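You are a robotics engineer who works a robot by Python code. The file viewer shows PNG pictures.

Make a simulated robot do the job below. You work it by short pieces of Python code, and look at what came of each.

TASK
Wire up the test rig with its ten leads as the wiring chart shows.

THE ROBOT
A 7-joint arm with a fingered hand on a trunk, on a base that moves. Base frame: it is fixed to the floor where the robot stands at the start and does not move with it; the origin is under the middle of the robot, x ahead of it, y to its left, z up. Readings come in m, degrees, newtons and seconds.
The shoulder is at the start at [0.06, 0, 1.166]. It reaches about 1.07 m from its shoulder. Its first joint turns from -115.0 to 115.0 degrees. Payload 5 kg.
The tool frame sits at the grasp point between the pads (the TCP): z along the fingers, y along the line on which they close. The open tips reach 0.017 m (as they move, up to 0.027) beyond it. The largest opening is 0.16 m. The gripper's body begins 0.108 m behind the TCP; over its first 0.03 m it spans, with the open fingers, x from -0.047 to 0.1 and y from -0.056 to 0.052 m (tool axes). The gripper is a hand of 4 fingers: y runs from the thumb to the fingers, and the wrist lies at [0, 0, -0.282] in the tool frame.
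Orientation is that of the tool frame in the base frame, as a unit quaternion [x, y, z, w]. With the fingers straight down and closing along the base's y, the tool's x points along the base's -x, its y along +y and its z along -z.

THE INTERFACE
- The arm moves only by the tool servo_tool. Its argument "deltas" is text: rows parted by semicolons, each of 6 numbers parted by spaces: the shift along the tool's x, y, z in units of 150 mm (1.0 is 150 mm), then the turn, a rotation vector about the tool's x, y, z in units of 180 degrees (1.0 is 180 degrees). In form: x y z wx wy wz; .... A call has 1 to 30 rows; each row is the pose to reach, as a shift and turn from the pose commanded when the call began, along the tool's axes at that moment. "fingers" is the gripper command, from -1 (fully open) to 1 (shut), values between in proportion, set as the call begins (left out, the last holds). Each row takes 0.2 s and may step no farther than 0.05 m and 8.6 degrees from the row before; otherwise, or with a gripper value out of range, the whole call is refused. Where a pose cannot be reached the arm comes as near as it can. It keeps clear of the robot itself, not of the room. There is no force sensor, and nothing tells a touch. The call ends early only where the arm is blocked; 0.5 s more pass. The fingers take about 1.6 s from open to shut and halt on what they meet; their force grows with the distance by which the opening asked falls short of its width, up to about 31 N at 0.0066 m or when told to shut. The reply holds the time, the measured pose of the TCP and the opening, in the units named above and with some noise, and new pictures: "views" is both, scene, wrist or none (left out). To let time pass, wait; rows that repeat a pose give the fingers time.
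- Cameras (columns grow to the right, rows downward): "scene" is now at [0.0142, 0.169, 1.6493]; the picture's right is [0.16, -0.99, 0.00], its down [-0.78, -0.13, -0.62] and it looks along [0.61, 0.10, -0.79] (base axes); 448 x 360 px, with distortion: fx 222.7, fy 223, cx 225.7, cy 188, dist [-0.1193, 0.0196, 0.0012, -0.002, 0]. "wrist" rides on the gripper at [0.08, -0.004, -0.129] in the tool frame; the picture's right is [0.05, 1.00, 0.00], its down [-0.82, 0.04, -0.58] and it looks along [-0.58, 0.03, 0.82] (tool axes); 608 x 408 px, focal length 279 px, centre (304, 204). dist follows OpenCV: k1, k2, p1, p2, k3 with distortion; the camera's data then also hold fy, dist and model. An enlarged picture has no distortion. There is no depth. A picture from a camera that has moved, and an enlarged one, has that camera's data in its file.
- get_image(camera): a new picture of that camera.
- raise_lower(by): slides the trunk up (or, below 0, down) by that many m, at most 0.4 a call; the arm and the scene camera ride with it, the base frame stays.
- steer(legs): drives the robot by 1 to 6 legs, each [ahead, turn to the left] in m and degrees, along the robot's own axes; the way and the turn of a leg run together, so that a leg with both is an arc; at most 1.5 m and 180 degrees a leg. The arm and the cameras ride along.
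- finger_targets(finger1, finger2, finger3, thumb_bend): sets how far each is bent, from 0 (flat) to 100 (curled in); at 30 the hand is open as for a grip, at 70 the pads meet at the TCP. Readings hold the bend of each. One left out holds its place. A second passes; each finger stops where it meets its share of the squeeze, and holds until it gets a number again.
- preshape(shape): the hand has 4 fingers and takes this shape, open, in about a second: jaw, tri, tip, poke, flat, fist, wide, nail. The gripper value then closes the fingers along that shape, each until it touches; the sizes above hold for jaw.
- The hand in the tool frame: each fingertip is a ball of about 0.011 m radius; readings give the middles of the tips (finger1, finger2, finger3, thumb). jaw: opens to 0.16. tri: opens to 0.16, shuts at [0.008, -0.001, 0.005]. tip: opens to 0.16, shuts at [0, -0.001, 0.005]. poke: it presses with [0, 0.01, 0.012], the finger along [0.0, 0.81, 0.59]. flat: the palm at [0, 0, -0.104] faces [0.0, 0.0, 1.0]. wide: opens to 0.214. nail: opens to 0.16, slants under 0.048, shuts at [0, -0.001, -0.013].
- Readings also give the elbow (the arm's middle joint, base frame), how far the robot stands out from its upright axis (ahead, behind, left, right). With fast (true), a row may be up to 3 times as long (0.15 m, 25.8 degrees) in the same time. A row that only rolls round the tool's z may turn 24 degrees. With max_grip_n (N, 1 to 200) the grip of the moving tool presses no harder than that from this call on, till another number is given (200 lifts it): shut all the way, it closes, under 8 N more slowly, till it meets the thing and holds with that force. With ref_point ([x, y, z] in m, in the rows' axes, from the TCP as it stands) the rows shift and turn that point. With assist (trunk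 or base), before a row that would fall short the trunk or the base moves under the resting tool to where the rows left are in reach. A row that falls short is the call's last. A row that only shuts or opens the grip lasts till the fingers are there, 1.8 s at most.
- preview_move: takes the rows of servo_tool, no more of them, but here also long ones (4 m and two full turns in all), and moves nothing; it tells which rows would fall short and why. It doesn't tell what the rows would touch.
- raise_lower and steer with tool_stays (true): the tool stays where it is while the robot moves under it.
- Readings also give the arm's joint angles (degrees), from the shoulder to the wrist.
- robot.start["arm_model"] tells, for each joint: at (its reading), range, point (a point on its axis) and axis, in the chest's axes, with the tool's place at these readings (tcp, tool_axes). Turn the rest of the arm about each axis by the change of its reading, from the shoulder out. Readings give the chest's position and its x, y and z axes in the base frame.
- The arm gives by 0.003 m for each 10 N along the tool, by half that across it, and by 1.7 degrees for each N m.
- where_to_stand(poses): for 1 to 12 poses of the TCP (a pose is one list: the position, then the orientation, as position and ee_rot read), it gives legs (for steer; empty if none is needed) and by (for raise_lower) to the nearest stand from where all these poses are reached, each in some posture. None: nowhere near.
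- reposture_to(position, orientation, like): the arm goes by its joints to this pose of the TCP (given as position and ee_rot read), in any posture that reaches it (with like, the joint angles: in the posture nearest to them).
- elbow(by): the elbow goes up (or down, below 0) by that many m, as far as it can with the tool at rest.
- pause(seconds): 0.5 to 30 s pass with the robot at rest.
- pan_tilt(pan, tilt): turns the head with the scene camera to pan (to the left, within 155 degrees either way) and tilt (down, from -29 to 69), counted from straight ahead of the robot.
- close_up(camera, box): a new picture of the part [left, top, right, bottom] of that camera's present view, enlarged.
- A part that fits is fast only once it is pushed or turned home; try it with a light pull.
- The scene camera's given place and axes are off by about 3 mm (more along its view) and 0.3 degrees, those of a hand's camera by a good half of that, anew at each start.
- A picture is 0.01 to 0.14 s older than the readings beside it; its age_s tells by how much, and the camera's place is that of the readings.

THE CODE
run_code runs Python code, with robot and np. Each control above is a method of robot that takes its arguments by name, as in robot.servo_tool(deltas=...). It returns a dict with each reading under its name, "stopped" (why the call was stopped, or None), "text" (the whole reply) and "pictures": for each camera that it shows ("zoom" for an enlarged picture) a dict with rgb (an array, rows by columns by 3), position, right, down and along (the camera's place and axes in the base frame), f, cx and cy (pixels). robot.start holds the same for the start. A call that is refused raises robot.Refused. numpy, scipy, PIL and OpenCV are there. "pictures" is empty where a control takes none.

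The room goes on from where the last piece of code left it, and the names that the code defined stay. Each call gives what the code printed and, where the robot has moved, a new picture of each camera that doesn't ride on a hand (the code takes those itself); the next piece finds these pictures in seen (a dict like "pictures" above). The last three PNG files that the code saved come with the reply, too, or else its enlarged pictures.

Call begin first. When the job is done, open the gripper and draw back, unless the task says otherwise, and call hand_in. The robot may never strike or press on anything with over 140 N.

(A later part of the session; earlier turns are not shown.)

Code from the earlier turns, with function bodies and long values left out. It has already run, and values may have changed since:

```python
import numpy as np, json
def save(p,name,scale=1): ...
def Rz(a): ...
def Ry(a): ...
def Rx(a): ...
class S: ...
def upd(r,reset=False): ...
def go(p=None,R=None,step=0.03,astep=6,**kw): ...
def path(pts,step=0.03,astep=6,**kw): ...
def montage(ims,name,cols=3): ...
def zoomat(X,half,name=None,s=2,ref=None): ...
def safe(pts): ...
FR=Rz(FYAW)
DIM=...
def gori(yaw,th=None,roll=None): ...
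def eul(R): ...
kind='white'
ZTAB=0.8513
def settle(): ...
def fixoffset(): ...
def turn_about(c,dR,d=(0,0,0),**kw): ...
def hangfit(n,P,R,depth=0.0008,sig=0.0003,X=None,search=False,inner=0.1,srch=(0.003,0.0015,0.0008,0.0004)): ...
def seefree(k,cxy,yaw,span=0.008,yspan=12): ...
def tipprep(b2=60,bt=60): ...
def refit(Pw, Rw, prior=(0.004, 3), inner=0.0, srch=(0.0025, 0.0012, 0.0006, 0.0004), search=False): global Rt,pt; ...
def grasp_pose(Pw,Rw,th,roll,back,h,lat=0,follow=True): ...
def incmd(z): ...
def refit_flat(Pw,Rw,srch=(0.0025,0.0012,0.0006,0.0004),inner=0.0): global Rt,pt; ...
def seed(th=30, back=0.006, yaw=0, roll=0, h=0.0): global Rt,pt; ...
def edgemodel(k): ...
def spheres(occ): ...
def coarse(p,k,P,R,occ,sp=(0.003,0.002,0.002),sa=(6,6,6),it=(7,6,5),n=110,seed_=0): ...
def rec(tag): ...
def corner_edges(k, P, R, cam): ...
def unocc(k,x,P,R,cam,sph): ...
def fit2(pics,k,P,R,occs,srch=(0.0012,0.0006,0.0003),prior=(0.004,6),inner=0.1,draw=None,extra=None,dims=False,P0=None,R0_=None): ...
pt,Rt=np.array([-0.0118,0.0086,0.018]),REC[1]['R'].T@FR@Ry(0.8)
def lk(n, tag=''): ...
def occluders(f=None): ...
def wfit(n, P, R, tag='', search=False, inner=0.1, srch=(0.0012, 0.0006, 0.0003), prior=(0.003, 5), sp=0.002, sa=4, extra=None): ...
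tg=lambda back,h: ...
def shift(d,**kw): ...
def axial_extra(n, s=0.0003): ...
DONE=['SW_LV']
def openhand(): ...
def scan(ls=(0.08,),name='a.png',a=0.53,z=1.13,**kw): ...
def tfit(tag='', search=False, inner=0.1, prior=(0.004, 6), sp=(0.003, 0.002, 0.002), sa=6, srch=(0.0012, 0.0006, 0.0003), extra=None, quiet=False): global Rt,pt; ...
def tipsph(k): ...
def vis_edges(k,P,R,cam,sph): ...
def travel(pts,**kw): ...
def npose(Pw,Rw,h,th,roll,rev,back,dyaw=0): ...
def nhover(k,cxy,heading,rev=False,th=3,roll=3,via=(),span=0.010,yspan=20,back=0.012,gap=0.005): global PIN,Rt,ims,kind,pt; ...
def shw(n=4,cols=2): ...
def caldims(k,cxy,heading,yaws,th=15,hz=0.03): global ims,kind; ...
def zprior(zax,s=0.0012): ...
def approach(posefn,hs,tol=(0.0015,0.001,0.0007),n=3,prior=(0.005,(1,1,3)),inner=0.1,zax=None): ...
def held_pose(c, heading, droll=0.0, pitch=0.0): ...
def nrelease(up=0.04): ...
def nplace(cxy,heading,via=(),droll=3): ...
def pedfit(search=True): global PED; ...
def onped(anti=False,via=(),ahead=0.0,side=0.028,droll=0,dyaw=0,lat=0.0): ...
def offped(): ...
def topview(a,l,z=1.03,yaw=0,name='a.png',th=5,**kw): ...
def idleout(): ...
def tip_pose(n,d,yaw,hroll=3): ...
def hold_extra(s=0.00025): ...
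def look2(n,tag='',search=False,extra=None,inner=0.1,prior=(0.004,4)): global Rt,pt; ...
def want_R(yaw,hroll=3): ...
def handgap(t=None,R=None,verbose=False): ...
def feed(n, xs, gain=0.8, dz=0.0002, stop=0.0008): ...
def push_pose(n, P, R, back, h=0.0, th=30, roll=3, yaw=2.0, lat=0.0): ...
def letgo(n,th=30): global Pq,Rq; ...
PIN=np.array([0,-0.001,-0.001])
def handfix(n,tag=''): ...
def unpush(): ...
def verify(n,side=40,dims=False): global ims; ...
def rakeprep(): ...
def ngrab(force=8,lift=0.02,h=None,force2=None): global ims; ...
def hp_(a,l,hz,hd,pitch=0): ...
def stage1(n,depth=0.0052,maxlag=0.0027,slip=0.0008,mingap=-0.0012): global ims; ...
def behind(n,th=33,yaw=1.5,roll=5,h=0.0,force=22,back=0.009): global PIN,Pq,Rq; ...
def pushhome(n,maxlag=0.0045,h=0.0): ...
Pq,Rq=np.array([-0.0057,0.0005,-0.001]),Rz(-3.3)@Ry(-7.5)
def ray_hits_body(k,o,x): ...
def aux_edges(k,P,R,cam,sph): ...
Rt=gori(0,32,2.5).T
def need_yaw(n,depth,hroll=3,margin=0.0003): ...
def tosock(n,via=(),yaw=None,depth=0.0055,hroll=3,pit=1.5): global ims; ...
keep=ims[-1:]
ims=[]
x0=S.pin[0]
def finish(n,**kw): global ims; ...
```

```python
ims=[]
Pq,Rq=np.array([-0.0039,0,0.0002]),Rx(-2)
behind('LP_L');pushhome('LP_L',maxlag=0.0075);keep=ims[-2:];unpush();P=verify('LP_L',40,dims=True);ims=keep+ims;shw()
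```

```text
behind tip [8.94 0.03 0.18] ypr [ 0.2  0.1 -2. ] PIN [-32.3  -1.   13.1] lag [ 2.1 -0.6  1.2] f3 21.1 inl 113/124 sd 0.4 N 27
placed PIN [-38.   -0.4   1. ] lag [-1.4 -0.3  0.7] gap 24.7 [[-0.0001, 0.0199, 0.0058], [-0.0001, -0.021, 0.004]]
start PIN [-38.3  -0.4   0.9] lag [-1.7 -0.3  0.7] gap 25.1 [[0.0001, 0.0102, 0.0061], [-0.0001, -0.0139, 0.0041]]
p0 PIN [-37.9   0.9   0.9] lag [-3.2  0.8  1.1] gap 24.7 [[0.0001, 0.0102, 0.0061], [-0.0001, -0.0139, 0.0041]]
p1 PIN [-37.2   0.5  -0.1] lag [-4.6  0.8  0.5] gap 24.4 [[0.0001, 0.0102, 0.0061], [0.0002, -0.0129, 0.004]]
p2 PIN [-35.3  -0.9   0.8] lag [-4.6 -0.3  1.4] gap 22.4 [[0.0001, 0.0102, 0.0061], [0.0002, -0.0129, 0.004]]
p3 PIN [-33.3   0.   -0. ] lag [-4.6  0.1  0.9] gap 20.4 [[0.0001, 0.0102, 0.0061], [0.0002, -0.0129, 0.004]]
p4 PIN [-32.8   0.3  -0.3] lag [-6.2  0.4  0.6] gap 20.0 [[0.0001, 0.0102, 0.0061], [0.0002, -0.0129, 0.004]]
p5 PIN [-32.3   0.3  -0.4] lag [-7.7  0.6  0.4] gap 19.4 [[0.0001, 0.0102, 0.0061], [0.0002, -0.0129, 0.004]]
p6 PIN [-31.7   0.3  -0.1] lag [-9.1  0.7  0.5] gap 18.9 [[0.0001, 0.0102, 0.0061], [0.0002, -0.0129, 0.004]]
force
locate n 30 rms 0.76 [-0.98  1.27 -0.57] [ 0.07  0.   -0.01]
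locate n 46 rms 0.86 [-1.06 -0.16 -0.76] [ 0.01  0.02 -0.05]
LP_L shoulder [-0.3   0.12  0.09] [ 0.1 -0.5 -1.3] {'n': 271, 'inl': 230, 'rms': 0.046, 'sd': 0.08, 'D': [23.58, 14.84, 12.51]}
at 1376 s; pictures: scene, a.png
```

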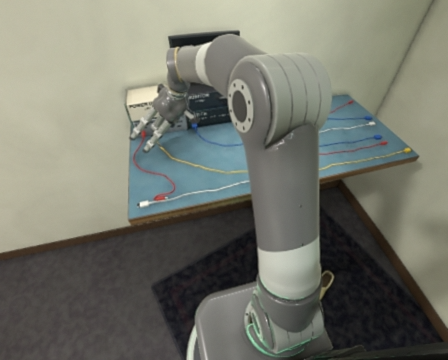

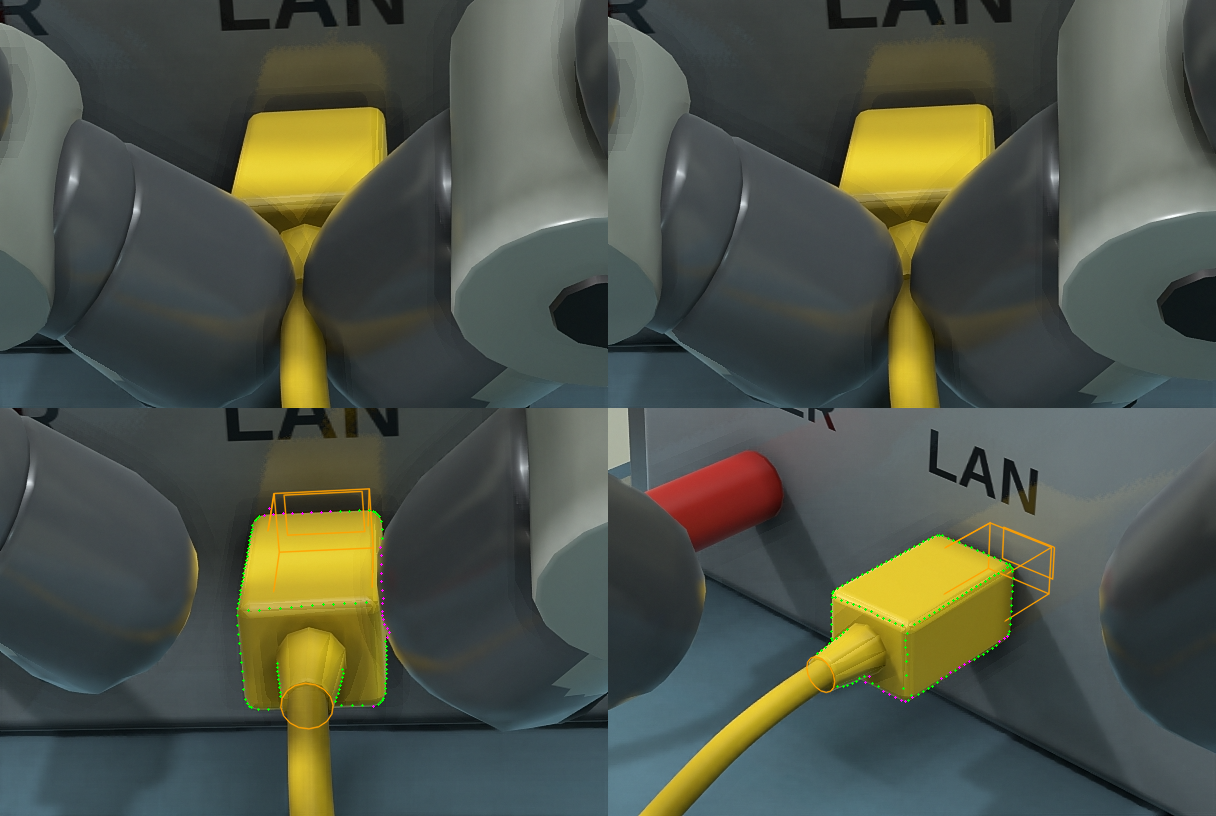

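```python
import inspect
if 'LP_L' not in DONE: DONE.append('LP_L')
print(DONE)
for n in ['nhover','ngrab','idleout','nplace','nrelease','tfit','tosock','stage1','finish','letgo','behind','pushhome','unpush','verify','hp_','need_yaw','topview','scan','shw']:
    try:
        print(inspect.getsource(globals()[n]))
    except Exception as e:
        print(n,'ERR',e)
```

```text
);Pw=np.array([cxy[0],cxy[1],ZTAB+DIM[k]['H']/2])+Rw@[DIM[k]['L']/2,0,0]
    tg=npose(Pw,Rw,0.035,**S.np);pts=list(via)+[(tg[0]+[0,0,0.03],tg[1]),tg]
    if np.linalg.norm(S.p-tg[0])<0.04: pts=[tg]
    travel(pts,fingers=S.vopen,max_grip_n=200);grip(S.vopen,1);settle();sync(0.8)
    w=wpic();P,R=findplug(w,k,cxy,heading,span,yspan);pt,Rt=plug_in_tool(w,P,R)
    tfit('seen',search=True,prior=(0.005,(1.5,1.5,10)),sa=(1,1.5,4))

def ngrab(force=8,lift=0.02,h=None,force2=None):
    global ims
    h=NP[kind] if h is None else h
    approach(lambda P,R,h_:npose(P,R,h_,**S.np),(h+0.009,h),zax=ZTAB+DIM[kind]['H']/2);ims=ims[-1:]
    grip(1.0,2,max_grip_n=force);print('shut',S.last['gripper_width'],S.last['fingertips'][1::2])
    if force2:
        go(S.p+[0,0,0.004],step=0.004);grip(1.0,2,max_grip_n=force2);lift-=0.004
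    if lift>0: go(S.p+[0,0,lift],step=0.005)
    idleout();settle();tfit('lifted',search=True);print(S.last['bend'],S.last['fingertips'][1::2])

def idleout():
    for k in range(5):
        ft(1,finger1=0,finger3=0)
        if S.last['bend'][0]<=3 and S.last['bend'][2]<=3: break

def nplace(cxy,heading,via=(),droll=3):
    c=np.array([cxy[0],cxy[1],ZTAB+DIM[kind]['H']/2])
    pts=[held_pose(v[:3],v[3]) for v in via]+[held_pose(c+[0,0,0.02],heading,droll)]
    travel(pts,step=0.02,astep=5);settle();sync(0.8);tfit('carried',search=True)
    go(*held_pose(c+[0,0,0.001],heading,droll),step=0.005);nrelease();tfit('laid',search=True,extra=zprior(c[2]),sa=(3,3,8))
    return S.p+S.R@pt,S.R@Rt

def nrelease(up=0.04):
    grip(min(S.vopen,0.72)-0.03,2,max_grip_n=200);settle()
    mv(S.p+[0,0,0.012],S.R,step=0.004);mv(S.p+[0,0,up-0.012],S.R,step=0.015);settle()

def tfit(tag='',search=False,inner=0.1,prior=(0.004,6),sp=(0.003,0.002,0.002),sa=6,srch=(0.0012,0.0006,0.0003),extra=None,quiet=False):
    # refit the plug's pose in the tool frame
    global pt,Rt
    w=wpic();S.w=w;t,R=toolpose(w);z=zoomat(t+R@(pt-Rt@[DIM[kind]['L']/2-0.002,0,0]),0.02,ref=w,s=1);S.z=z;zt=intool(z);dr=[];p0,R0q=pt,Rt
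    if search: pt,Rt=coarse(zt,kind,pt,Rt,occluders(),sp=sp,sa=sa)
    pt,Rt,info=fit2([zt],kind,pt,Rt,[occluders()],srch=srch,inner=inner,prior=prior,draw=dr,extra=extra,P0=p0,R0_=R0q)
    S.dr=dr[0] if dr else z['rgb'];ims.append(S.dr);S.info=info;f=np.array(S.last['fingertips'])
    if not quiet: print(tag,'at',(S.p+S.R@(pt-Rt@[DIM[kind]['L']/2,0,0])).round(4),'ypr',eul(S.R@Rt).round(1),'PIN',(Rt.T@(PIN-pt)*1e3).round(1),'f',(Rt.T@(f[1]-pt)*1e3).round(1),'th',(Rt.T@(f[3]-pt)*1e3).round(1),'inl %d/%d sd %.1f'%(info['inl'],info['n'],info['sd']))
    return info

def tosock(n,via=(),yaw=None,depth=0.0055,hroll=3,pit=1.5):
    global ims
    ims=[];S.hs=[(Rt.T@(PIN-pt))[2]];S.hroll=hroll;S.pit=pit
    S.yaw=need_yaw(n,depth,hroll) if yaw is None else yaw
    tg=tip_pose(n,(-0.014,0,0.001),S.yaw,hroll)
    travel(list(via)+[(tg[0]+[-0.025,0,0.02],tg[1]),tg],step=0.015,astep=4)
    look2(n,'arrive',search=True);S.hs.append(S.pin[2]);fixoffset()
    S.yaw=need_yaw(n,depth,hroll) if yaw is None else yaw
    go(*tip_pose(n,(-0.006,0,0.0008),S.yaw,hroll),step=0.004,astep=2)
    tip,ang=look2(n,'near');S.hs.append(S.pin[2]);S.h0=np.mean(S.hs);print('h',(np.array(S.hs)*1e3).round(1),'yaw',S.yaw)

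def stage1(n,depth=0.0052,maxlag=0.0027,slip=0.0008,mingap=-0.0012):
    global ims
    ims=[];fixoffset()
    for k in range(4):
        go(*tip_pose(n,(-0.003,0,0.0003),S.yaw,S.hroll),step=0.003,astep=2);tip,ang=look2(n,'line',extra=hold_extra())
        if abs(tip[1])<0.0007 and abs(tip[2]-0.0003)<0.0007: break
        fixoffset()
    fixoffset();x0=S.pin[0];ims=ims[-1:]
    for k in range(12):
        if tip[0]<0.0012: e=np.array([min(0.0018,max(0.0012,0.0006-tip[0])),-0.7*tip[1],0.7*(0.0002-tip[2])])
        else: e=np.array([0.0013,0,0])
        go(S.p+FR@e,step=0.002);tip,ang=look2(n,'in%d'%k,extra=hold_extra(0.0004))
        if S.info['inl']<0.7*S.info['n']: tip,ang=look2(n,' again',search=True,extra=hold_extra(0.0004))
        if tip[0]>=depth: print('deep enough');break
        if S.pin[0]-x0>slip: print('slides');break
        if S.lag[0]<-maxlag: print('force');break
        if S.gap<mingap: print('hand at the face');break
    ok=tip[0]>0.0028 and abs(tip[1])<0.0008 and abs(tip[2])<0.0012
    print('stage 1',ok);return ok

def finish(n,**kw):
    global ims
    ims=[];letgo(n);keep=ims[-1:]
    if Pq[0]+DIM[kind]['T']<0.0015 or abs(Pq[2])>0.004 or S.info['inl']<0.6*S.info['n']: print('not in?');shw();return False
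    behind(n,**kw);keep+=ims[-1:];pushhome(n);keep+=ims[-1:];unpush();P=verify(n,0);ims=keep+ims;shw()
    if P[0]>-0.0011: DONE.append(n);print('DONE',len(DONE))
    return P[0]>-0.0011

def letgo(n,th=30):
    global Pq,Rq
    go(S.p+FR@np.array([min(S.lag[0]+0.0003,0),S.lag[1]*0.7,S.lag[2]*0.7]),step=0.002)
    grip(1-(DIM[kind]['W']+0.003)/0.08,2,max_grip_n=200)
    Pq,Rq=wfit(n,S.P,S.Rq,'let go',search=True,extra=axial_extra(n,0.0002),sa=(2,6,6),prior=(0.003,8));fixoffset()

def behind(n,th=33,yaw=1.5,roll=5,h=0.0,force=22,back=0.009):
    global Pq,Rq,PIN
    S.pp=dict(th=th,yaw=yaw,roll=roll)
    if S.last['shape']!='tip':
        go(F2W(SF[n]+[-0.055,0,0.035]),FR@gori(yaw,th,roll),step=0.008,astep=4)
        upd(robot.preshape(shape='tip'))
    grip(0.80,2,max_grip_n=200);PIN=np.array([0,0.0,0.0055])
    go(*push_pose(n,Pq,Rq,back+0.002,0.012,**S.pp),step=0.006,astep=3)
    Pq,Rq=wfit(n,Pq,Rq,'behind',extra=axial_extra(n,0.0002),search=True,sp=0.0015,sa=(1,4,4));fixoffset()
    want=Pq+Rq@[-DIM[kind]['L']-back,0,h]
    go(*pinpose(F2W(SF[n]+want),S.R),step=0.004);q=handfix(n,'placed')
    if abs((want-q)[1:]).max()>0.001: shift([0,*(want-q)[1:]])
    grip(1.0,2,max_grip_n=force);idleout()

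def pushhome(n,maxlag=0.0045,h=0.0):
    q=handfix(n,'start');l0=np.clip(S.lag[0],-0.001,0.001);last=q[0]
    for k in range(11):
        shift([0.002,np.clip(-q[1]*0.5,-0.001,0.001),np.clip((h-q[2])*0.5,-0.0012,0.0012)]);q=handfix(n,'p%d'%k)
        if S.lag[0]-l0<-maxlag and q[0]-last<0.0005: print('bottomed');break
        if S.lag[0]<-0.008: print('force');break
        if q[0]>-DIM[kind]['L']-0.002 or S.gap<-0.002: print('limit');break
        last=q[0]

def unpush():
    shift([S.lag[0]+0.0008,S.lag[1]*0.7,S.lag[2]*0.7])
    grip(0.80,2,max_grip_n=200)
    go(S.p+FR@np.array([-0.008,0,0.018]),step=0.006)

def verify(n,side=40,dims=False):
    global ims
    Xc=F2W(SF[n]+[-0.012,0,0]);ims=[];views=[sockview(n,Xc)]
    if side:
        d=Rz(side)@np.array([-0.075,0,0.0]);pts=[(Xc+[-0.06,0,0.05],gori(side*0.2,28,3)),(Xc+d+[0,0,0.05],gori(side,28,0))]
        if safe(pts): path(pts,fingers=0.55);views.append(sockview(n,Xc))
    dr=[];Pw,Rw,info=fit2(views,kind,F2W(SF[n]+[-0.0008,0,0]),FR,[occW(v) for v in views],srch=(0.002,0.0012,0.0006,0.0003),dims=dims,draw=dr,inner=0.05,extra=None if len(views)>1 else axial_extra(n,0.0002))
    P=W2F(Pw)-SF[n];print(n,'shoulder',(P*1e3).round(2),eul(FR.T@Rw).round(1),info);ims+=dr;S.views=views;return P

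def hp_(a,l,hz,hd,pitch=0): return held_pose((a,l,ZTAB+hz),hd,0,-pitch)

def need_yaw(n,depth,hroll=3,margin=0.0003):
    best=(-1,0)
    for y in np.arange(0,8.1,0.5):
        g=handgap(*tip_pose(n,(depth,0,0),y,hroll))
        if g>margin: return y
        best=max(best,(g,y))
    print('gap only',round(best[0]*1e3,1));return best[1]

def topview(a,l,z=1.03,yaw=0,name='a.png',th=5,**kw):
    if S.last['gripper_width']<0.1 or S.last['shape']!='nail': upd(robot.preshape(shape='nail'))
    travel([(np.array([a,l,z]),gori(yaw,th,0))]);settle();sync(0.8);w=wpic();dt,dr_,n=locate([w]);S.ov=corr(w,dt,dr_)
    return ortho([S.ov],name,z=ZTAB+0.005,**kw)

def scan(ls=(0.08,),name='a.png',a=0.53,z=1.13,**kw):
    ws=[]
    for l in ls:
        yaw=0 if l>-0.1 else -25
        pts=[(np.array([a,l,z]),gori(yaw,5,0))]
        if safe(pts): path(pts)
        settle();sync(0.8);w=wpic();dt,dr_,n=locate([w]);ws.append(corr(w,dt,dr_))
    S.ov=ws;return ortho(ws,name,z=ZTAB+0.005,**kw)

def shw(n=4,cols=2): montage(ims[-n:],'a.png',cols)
at 1376 s; pictures: none, as the robot has not moved
```

```python
print(S.p.round(3),eul(S.R).round(1),S.last['shape'])
path([(S.p+[-0.06,0,0.06],S.R)])
upd(robot.preshape(shape='nail'))
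o=topview(0.54,0.10,1.10,arange=(0.44,0.9),lrange=(0.36,-0.42),res=0.0006)
```

```text
[0.781 0.175 0.924] [-140.   28. -180.] tip
at 1381 s; pictures: scene, a.png
```

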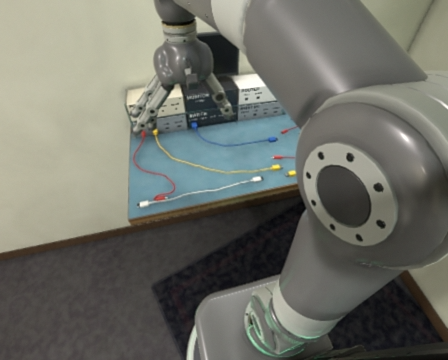

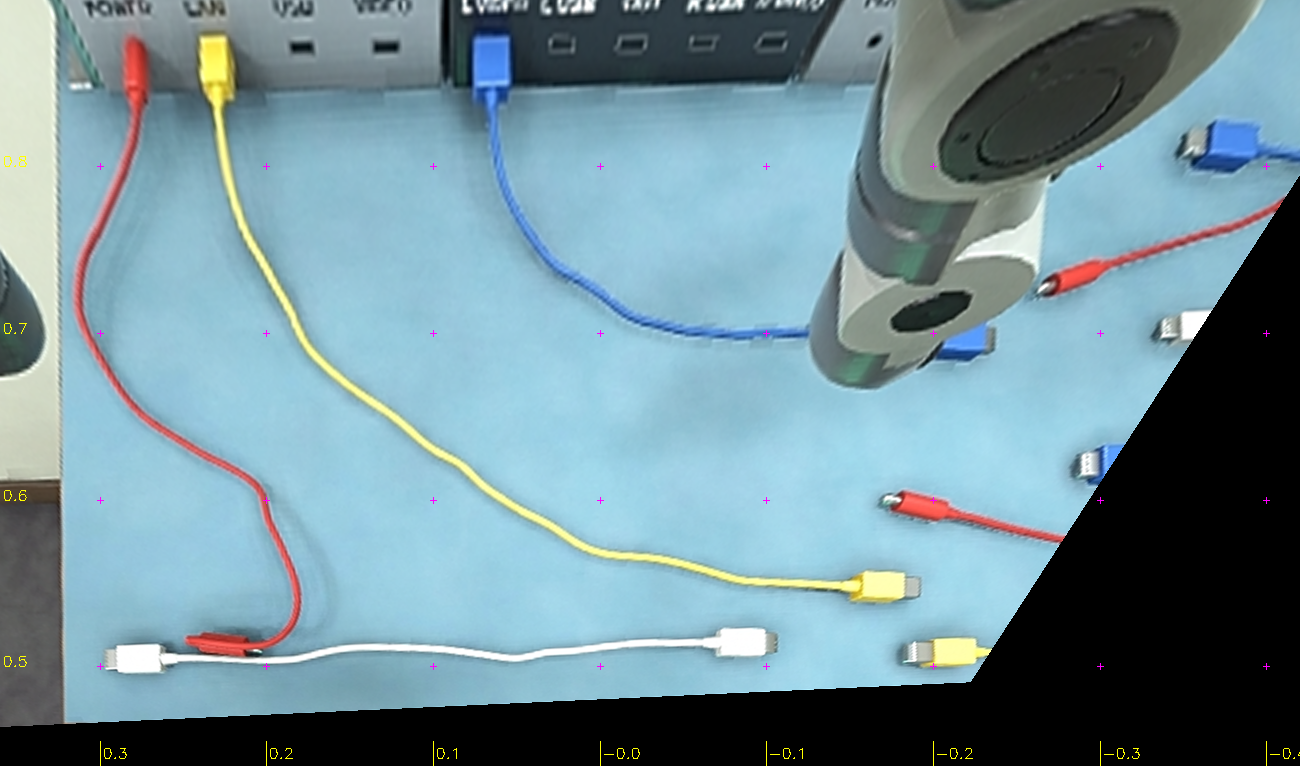

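```python
z=zoomat(np.array([0.513,0.24,ZTAB+0.005]),0.06,s=1)
save(z['rgb'],'a.png')
```

```text
at 1381 s; pictures: a.png
```

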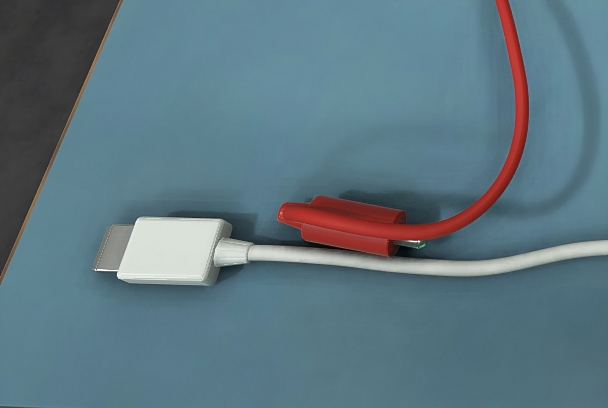

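```python
nhover('white',(0.515,-0.085),-91,th=32,roll=4.5,back=0.0075,via=[(np.array([0.53,0.0,1.02]),gori(-45,20,2))])
ngrab(force=8,force2=15)
shw()
```

```text
seen at [ 0.5162 -0.083   0.8558] ypr [-90.8   1.3  -0.3] PIN [-15.4  -4.1  35.7] f [-21.1  17.2  45.9] th [-22.9 -27.   44.6] inl 116/126 sd 0.4
h 10.2 off [-0.1  1.1  0. ] read [ 1.7 -0.1 -0.2] ypr [-90.8   0.9   0. ] z 4.2 inl 118/128
h 1.2 off [-0.5  0.2  0.4] read [1.9 2.2 0.6] ypr [-90.8   0.6   0. ] z 4.7 inl 118/128
shut 0.0077 [[-0.0004, 0.0132, -0.0122], [0.0001, -0.0176, -0.0138]]
lifted at [ 0.5148 -0.0847  0.8746] ypr [-91.2  -0.2   2.6] PIN [-19.7   0.3   2.5] f [-24.9  14.3  11.5] th [-26.1 -17.6  12.3] inl 59/61 sd 0.7
[2.0, 73.0, 4.0, 58.0] [[-0.0001, 0.0135, -0.0109], [0.0001, -0.0184, -0.0132]]
at 1395 s; pictures: scene, a.png
```

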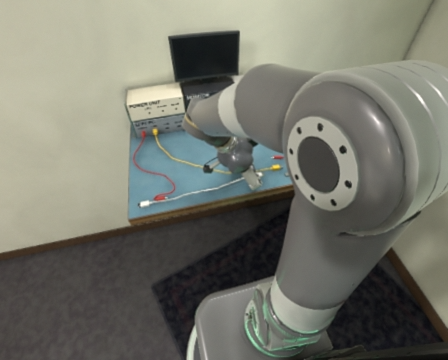

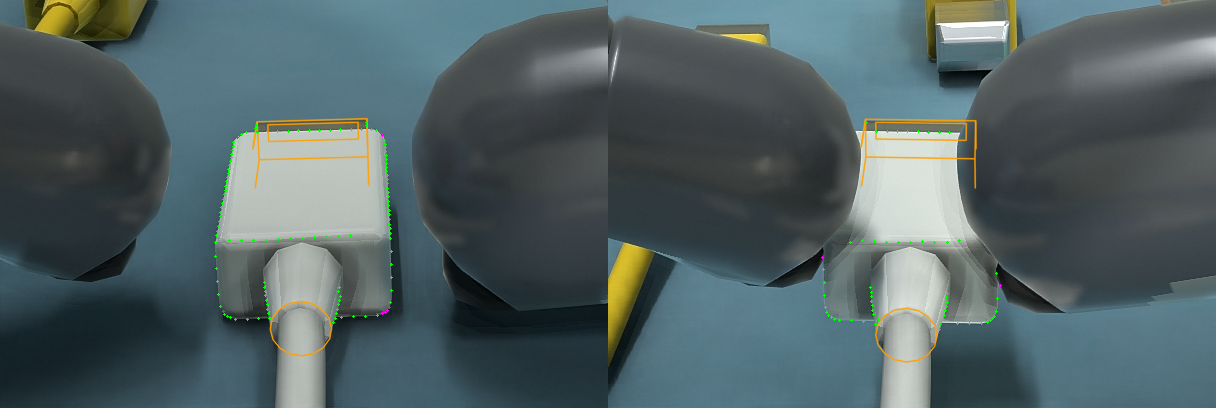

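```python
pts=[hp_(0.51,-0.06,0.10,-88),hp_(0.51,0.02,0.21,-70),hp_(0.53,0.10,0.30,-45),hp_(0.56,0.13,0.40,-15)]
print(safe(pts),safe(pts+[hp_(0.645,-0.025,0.40,45)]))
travel(pts,step=0.02,astep=4);settle();tfit('up',search=True)
```

```text
True True
up at [0.5589 0.1302 1.2527] ypr [-15.4  -4.5   0.1] PIN [-18.5   0.4   1.6] f [-23.1  14.3  10.9] th [-24.  -17.6  11.8] inl 61/61 sd 0.6
at 1402 s; pictures: scene, 2821_zoom.png
```

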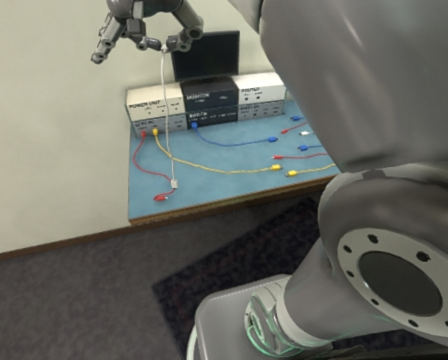

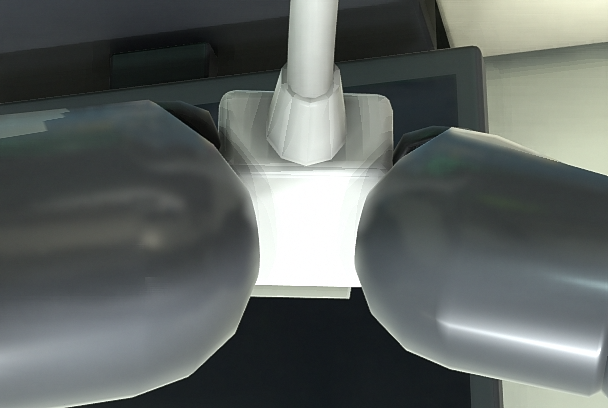

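```python
travel([hp_(0.645,-0.02,0.405,45)],step=0.015,astep=4);upd(robot.pause(seconds=2))
def spic(name=None,box=None):
    r=robot.close_up(camera='scene',box=box or [100,40,340,232])['pictures']['zoom']['rgb']
    if name: save(r,name)
    return r
a1=spic()
travel([hp_(0.66,-0.005,0.36,45),hp_(0.69,0.03,0.31,45)],step=0.01);a2=spic()
montage([a1,a2],'a.png',2)
```

```text
at 1414 s; pictures: scene, a.png
```

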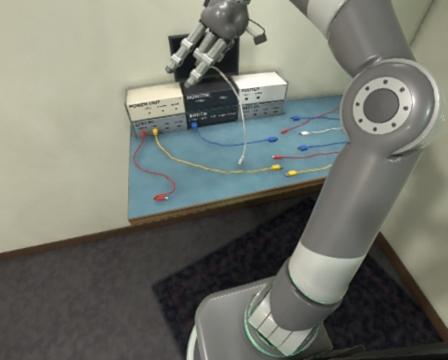

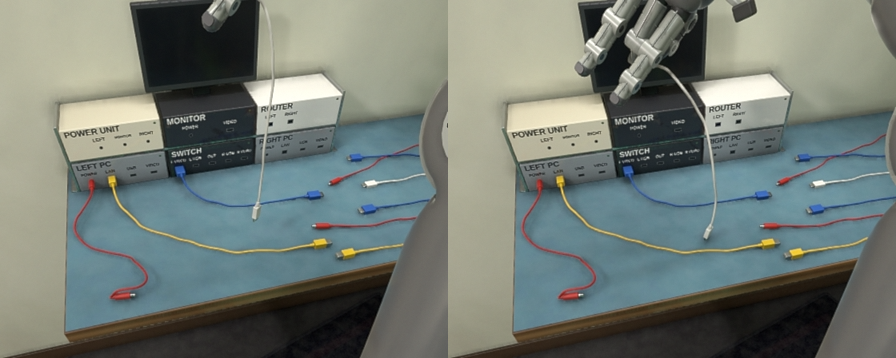

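```python
travel([hp_(0.73,0.08,0.23,45),hp_(0.77,0.135,0.12,35)],step=0.012);a1=spic()
tosock('LP_U',via=[hp_(0.785,0.165,0.06,15)]);a2=spic()
montage([a1,a2]+ims[-2:],'a.png',2)
```

```text
arrive tip [-9.81  2.85 -0.37] ypr [4.6 0.3 1. ] PIN [-19.4   0.4   2.3] lag [3.4 2.5 0.3] gap 16.9 inl 61/64 sd 0.6 N 21
near tip [-6.7   1.08  1.16] ypr [ 4.1 -1.3 -0.1] PIN [-19.2   0.4   2.2] lag [-0.5  1.1  0.3] gap 13.3 inl 59/63 sd 0.7 N 21
h [1.6 2.3 2.2] yaw 4.0
Traceback (most recent call last):
  File "code179", line 3, in <module>
    montage([a1,a2]+ims[-2:],'a.png',2)
    ~~~~~~~^^^^^^^^^^^^^^^^^^^^^^^^^^^^
  File "code20", line 7, in montage
    for i,im in enumerate(ims): M[i//cols*h:i//cols*h+h,i%cols*w:i%cols*w+w]=im
                                ~^^^^^^^^^^^^^^^^^^^^^^^^^^^^^^^^^^^^^^^^^^^
ValueError: could not broadcast input array from shape (408,608,3) into shape (358,448,3)
at 1426 s; pictures: scene, 2843_zoom.png, 2844_zoom.png, 2845_zoom.png
```

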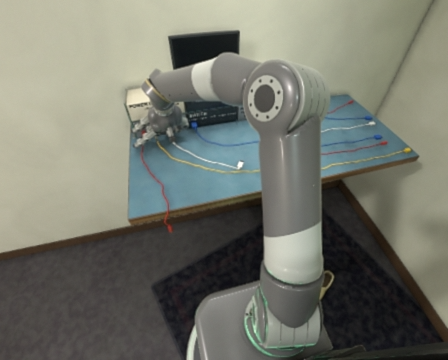

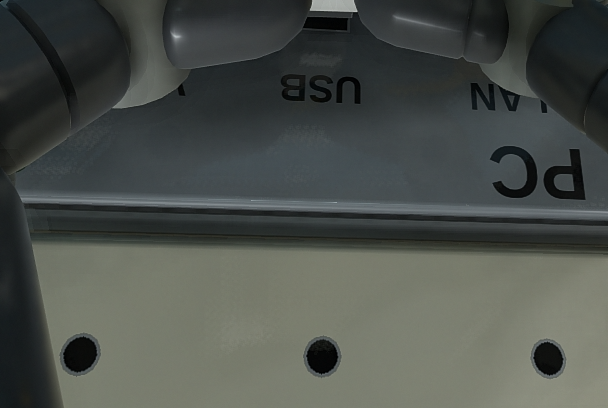

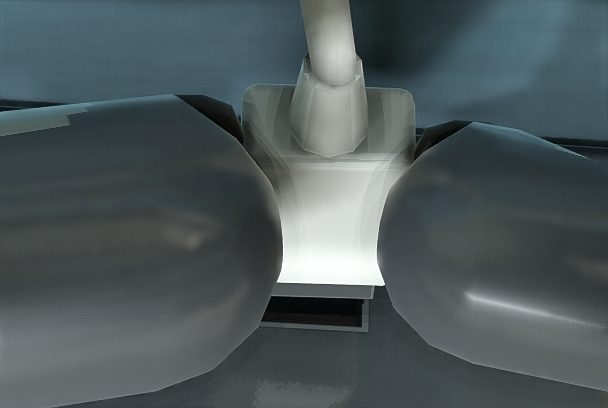

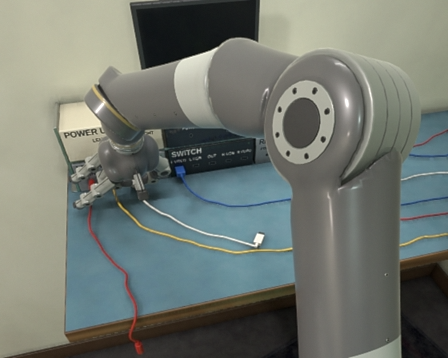

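```python
def montage(imgs,name,cols):
    h=max(i.shape[0] for i in imgs);w=max(i.shape[1] for i in imgs);rows=(len(imgs)+cols-1)//cols
    M=np.zeros((rows*h,cols*w,3),np.uint8)
    for i,im in enumerate(imgs): M[i//cols*h:i//cols*h+im.shape[0],i%cols*w:i%cols*w+im.shape[1]]=im
    save(M,name)
ok=stage1('LP_U')
montage([a1]+ims[-3:],'a.png',2)
```

```text
line tip [-3.71 -0.75  0.23] ypr [ 4.2 -1.1 -0.1] PIN [-18.9   0.4   2. ] lag [-0.5 -0.7 -0.1] gap 10.1 inl 60/64 sd 0.4 N 20
line tip [-3.38 -0.46 -0.09] ypr [ 4.1 -1.7  0.1] PIN [-18.9   0.4   2. ] lag [-0.3 -0.5 -0.4] gap 10.0 inl 59/63 sd 0.4 N 20
in0 tip [-2.37 -0.65 -0.27] ypr [ 4.1 -1.7  0.1] PIN [-18.8   0.4   2. ] lag [-0.7 -0.5 -0.4] gap 8.9 inl 60/63 sd 0.5 N 18
in1 tip [-0.84 -0.15  0.59] ypr [ 4.3 -2.3  0.2] PIN [-18.9   0.4   2. ] lag [-1.1 -0.5 -0.1] gap 7.6 inl 60/62 sd 0.5 N 19
in2 tip [ 0.13 -0.27  0.57] ypr [ 4.3 -2.   0.3] PIN [-19.    0.4   2. ] lag [-1.6 -0.8  0.3] gap 6.6 inl 60/62 sd 0.5 N 18
in3 tip [1.   0.06 0.57] ypr [ 4.1 -1.6  0.2] PIN [-18.9   0.4   2. ] lag [-1.9 -0.5  0.7] gap 5.6 inl 59/61 sd 0.5 N 17
in4 tip [1.4  0.24 0.59] ypr [ 3.9 -2.   0.1] PIN [-18.9   0.4   2. ] lag [-2.7 -0.2  0.7] gap 5.1 inl 60/63 sd 0.5 N 17
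in5 tip [2.82 0.5  0.54] ypr [ 4.2 -4.3 -0. ] PIN [-18.2   0.4   2. ] lag [-1.9  0.  -0.4] gap 3.1 inl 60/66 sd 0.5 N 12
in6 tip [2.8  0.47 0.57] ypr [ 4.4 -3.3  0.2] PIN [-17.9   0.5   2. ] lag [-2.9 -0.   0.2] gap 2.7 inl 62/66 sd 0.5 N 11
slides
stage 1 True
at 1438 s; pictures: scene, a.png
```

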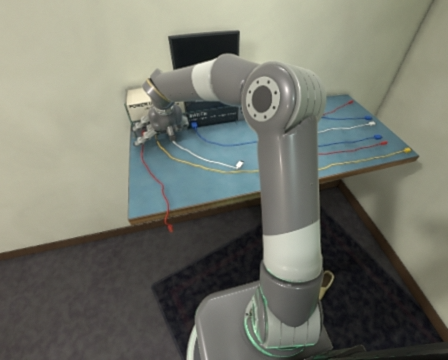

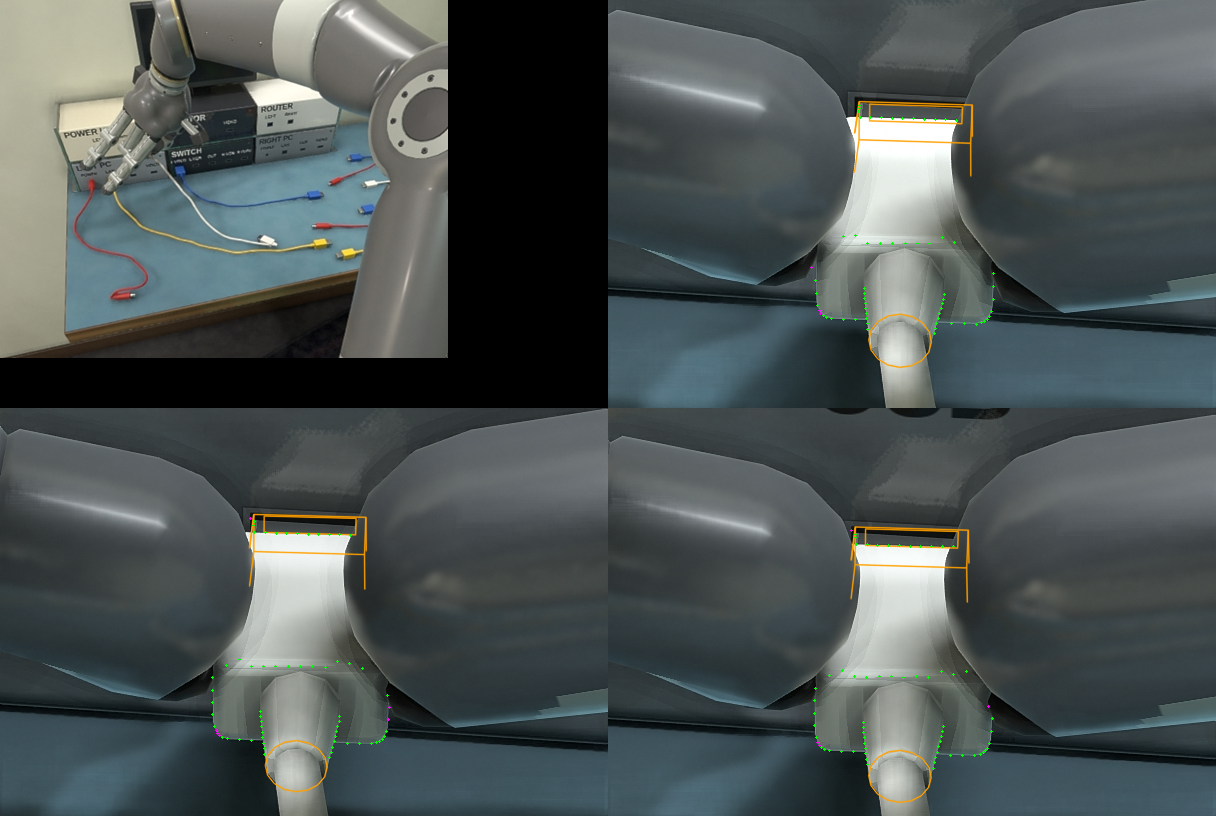

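```python
X=S.p+S.R@(pt+Rt@[DIM[kind]['T'],0,0])
Rn=FR@Rz(-1.5)@Ry(1.0)@FR.T
go(X+Rn@(S.p-X)+FR@np.array([-0.0005,-0.0003,-0.0004]),Rn@S.R,step=0.002,astep=1)
tip,ang=look2('LP_U','turned',extra=hold_extra(0.0004))
for k in range(2):
    go(S.p+FR@np.array([0.0012,0,0]),step=0.002);tip,ang=look2('LP_U','more',extra=hold_extra(0.0004))
    if tip[0]>0.0045 or S.pin[0]>-0.0165: break
shw(2)
```

```text
turned tip [2.91 0.93 0.59] ypr [ 3.5 -2.9  1. ] PIN [-17.8   0.4   2. ] lag [-2.2  0.2  0.3] gap -1.5 inl 57/63 sd 0.5 N 12
more tip [2.98 0.32 0.72] ypr [ 3.2 -3.3  0.2] PIN [-15.8   0.5   2.1] lag [-1.4  0.1  0.5] gap -3.3 inl 57/60 sd 0.5 N 11
at 1441 s; pictures: scene, a.png
```

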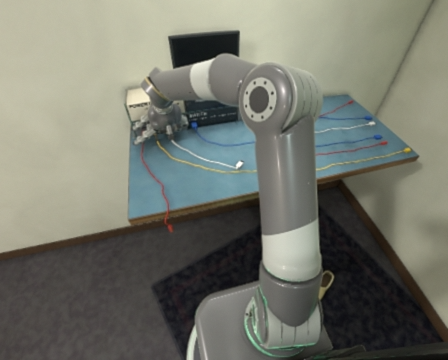

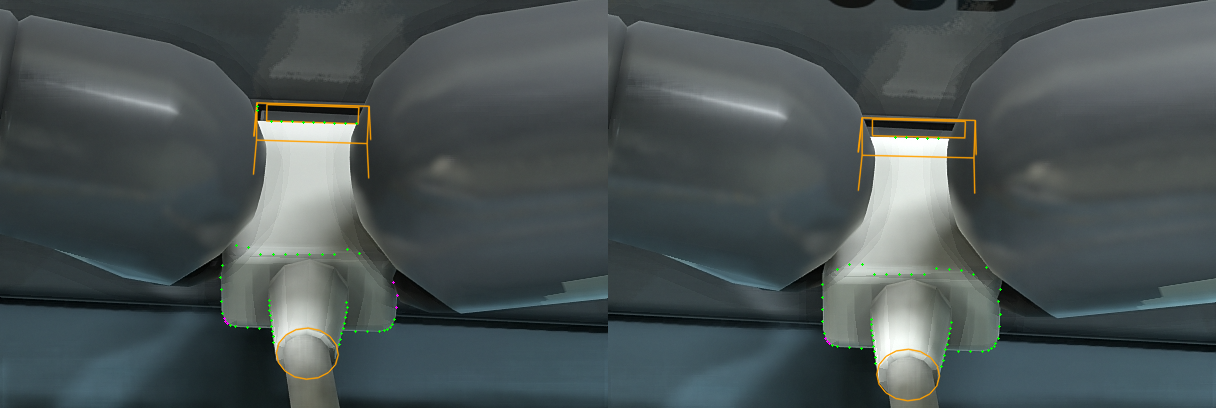

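```python
ims=[];letgo('LP_U');print(Pq*1e3);shw(1,1)
```

```text
let go tip [3.08 0.28 0.57] ypr [ 4.6 -3.5 -0.4] PIN [-16.3   0.2   2.2] lag [-0.6 -1.  -0.1] f3 2.3 inl 124/127 sd 0.2 N 15
[-6.87049737 -0.52260037 -0.04896834]
at 1443 s; pictures: scene, a.png
```

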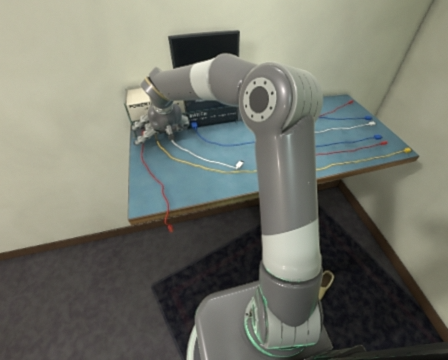

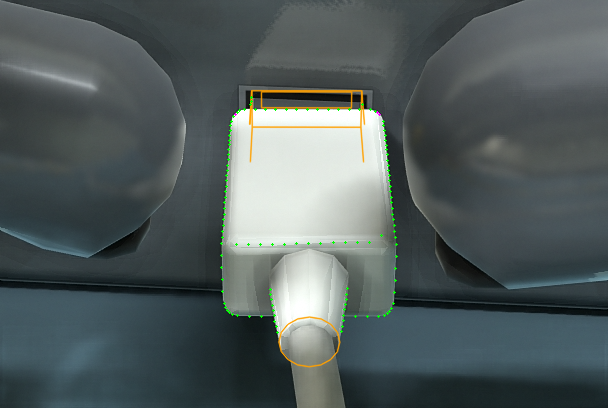

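```python
def pushhome(n,maxlag=0.0045,h=0.0,hard=0.0075):
    q=handfix(n,'start');l0=np.clip(S.lag[0],-0.001,0.001);last=q[0]
    for k in range(13):
        shift([0.002,np.clip(-q[1]*0.5,-0.001,0.001),np.clip((h-q[2])*0.5,-0.0012,0.0012)]);q=handfix(n,'p%d'%k)
        ml=maxlag if q[0]>-DIM[kind]['L']-0.0098 else hard
        if S.lag[0]-l0<-ml and q[0]-last<0.0005: print('bottomed');break
        if S.lag[0]<-0.009: print('force');break
        if q[0]>-DIM[kind]['L']-0.002 or S.gap<-0.002: print('limit');break
        last=q[0]
def finish2(n,**kw):
    global ims
    keep=ims[-1:]
    behind(n,**kw);keep+=ims[-1:];pushhome(n);keep+=ims[-1:];unpush();P=verify(n,0);ims=keep+ims;shw()
    if P[0]>-0.0011 and n not in DONE: DONE.append(n);print('DONE',len(DONE))
    return P[0]>-0.0011
finish2('LP_U')
```

```text
behind tip [2.74 0.25 0.68] ypr [ 4.6 -3.5 -0.3] PIN [-35.1   0.7  12.5] lag [ 0.4 -0.1  0.1] f3 27.9 inl 118/121 sd 0.3 N 29
placed PIN [-40.9  -2.7  -2.2] lag [ 0.7  0.6 -0.1] gap 19.2 [[0.0006, 0.0188, 0.0067], [0.0003, -0.021, 0.0037]]
start PIN [-41.2  -2.7  -2.1] lag [ 0.5  0.6 -0.1] gap 19.4 [[0.0, 0.0101, 0.0067], [0.0008, -0.0131, 0.0049]]
p0 PIN [-40.7  -2.1  -0.7] lag [-1.   0.2  0.3] gap 18.9 [[0.0, 0.0101, 0.0067], [0.0008, -0.0131, 0.0049]]
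p1 PIN [-40.2  -1.   -2.3] lag [-2.6  0.3 -1.6] gap 18.3 [[0.0, 0.0101, 0.0067], [0.0008, -0.0131, 0.0049]]
p2 PIN [-39.5   0.4  -1.6] lag [-3.8  1.2 -2.1] gap 17.5 [[0.0, 0.0101, 0.0067], [0.0008, -0.0131, 0.0049]]
p3 PIN [-35.6   0.1   0.6] lag [-1.9  1.1 -0.7] gap 13.5 [[0.0, 0.0101, 0.0067], [0.0008, -0.0131, 0.0049]]
p4 PIN [-35.2  -0.3   0.5] lag [-3.5  0.8 -0.5] gap 13.2 [[0.0, 0.0101, 0.0067], [0.0008, -0.0131, 0.0049]]
p5 PIN [-34.6   0.2   0.9] lag [-4.9  1.2  0.1] gap 12.3 [[0.0, 0.0101, 0.0067], [0.0003, -0.0127, 0.004]]
p6 PIN [-34.1   0.6   0.1] lag [-6.5  1.7 -0.2] gap 11.8 [[0.0, 0.0101, 0.0067], [0.0003, -0.0127, 0.004]]
bottomed
locate n 32 rms 0.8 [ 0.55  0.3  -1.17] [ 0.15  0.01 -0.07]
LP_U shoulder [-0.72  0.31  0.17] [-0.  -1.1 -0.3] {'n': 102, 'inl': 100, 'rms': 0.057, 'sd': 0.4}
DONE 4
at 1468 s; pictures: scene, a.png
```

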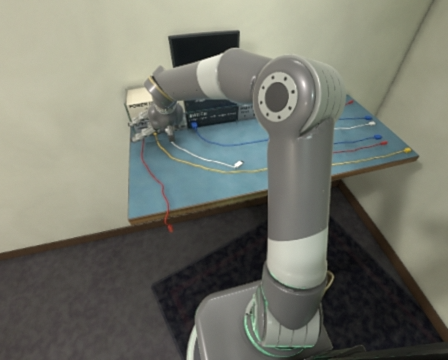

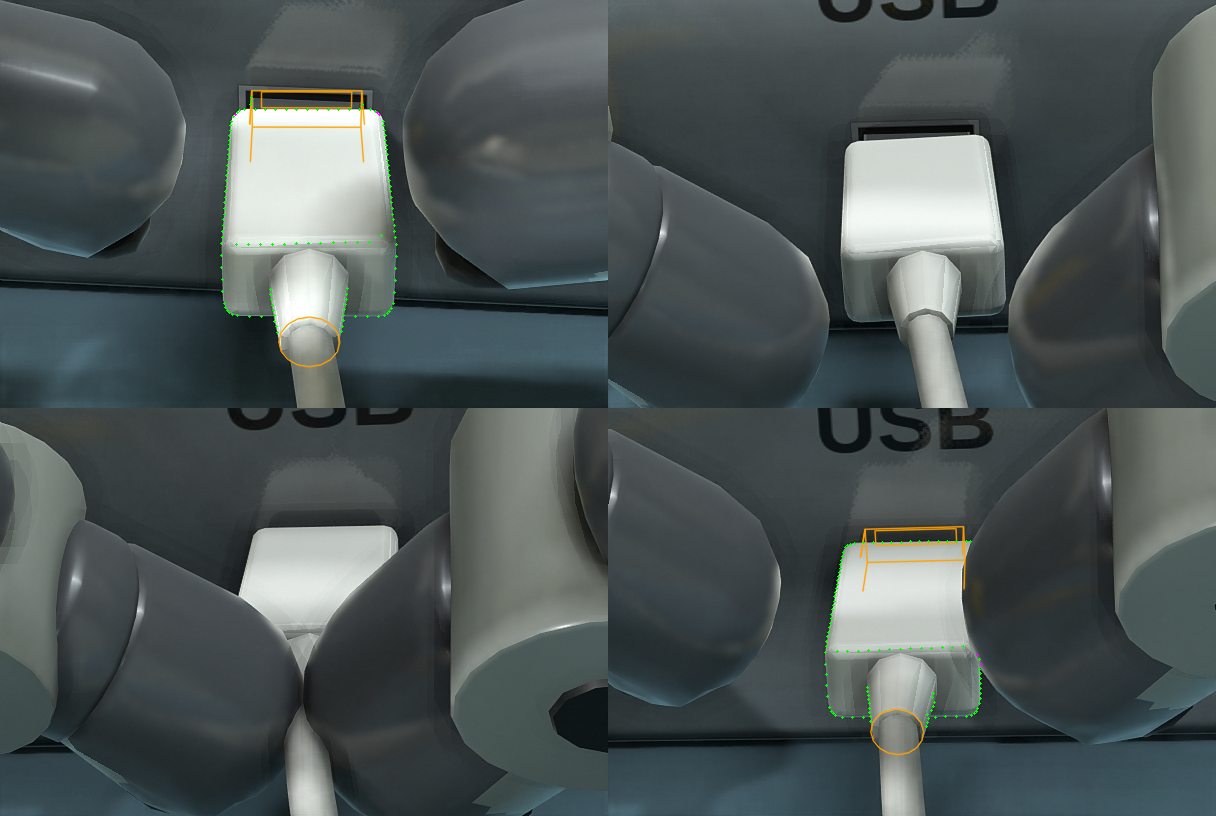

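```python
verify('LP_U',-35,dims=False);v=ims[-1]
path([(S.p+[-0.06,0,0.06],S.R)])
o=topview(0.50,0.10,1.10,arange=(0.40,0.9),lrange=(0.36,-0.42),res=0.00065,name='b.png');save(v,'a.png')
```

```text
locate n 32 rms 0.8 [ 0.56  0.25 -1.21] [ 0.15  0.01 -0.07]
locate n 43 rms 1.04 [ 1.42  0.16 -0.84] [-0.02  0.11 -0.03]
LP_U shoulder [-0.21  0.42 -0.01] [ 0.  -1.4  0.7] {'n': 255, 'inl': 236, 'rms': 0.044, 'sd': 0.05}
at 1476 s; pictures: scene, b.png, a.png
```

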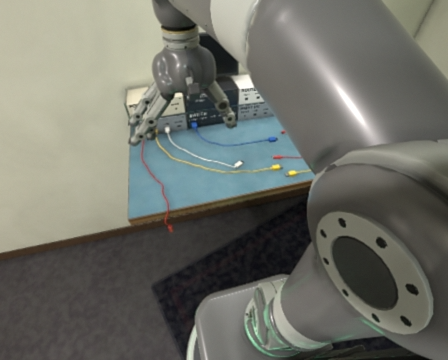

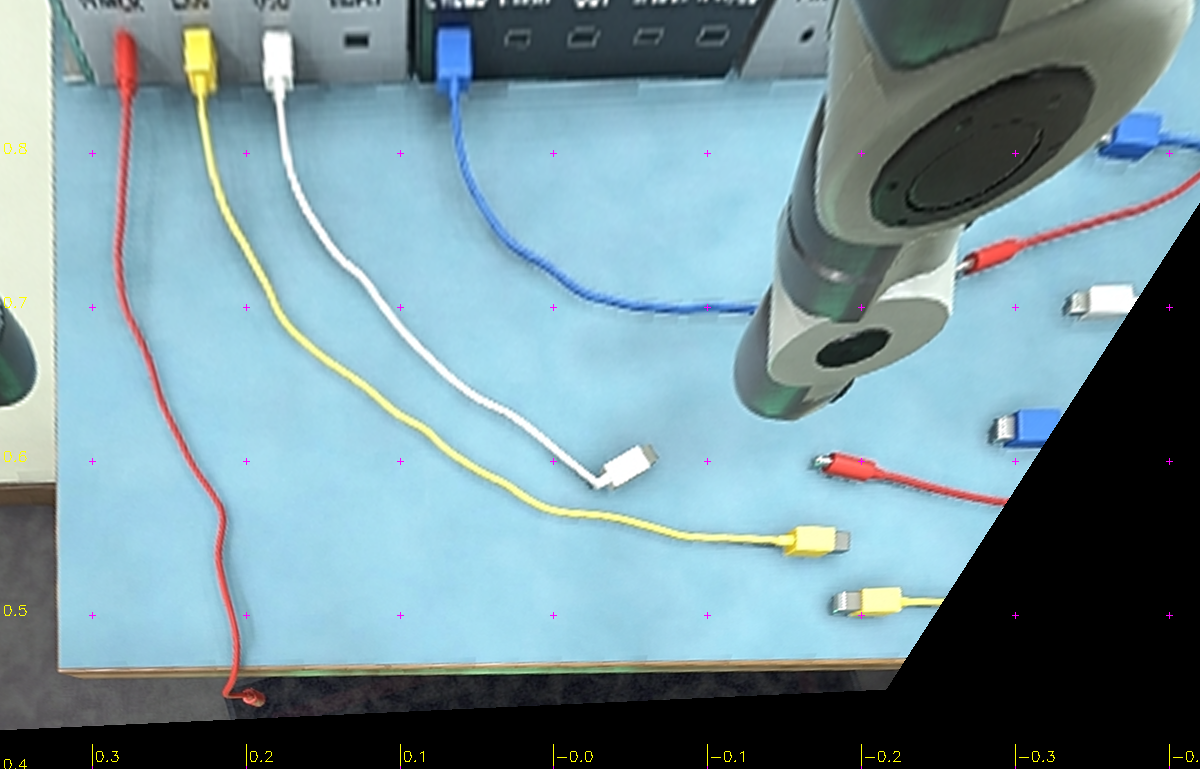

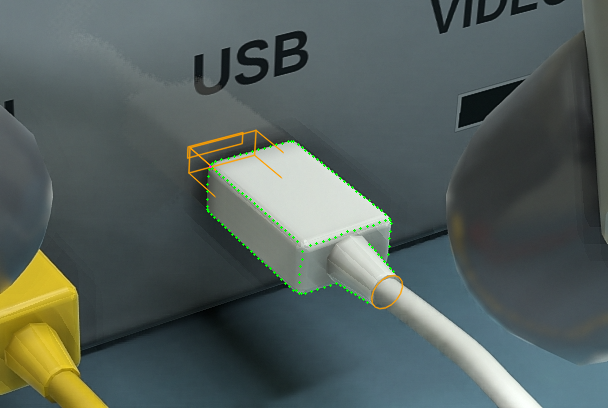

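```python
nhover('blue',(0.695,-0.215),-90,th=32,roll=4.5,back=0.008,via=[(np.array([0.58,-0.08,1.03]),gori(-50,20,2))])
shw(1,1)
```

```text
seen at [ 0.6987 -0.2142  0.8547] ypr [-93.6  -1.1  -0.3] PIN [-16.3  -5.2  38.5] f [-23.6  16.1  49.8] th [-21.5 -30.4  48.2] inl 135/142 sd 0.3
at 1481 s; pictures: scene, a.png
```

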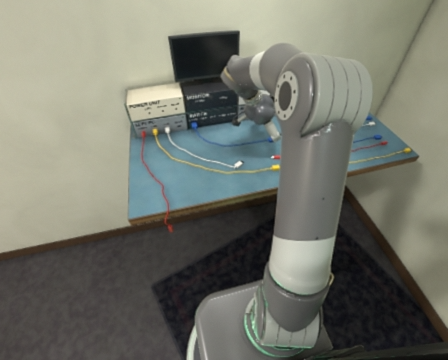

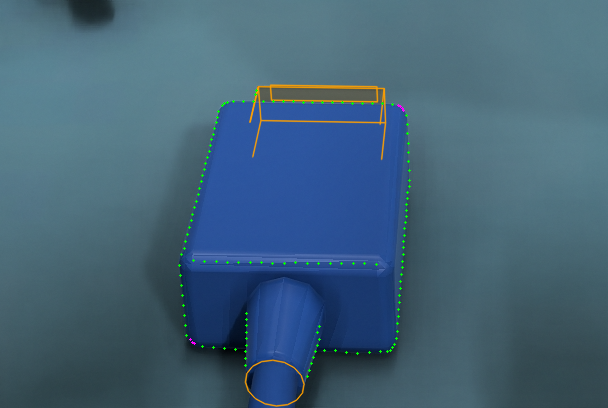

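```python
ngrab(force=8,force2=15);g=ims[-1]
travel([hp_(0.68,-0.19,0.07,-85),hp_(0.66,-0.08,0.13,-45),hp_(0.67,0.05,0.15,-10),hp_(0.70,0.125,0.14,0)],step=0.015,astep=4);a1=spic()
tosock('LP_V',via=[hp_(0.76,0.13,0.08,3)]);a2=spic()
montage([g,a1,a2,ims[-1]],'a.png',2)
```

```text
h 11.1 off [ 1.6  0.1 -2.7] read [ 1.4 -0.2 -1.8] ypr [-93.3  -0.1  -0.4] z 4.2 inl 129/141
h 2.1 off [0.5 0.6 0.3] read [ 1.7 -2.1 -1.8] ypr [-93.1  -0.1  -0.5] z 4.0 inl 131/140
shut 0.0116 [[0.0, 0.0152, -0.0116], [0.0, -0.0203, -0.0148]]
lifted at [ 0.6989 -0.2124  0.8762] ypr [-95.8  -0.9   0. ] PIN [-18.1  -0.4   3.3] f [-24.2  15.5  12.8] th [-23.5 -20.   12.5] inl 80/84 sd 0.4
[0.0, 72.0, 2.0, 58.0] [[0.0003, 0.016, -0.0108], [-0.0002, -0.0194, -0.0134]]
arrive tip [-12.87  -2.29  -0.49] ypr [ 1.  -2.2 -0.3] PIN [-18.3  -0.4   3.4] lag [ 0.9 -2.4 -1.8] gap 18.8 inl 82/84 sd 0.4 N 23
near tip [-4.77  1.05  0.74] ypr [ 1.4 -2.2  0.4] PIN [-18.8  -0.4   3.6] lag [0.8 1.  0. ] gap 11.9 inl 84/84 sd 0.5 N 19
h [3.3 3.4 3.6] yaw 1.5
at 1502 s; pictures: scene, a.png
```

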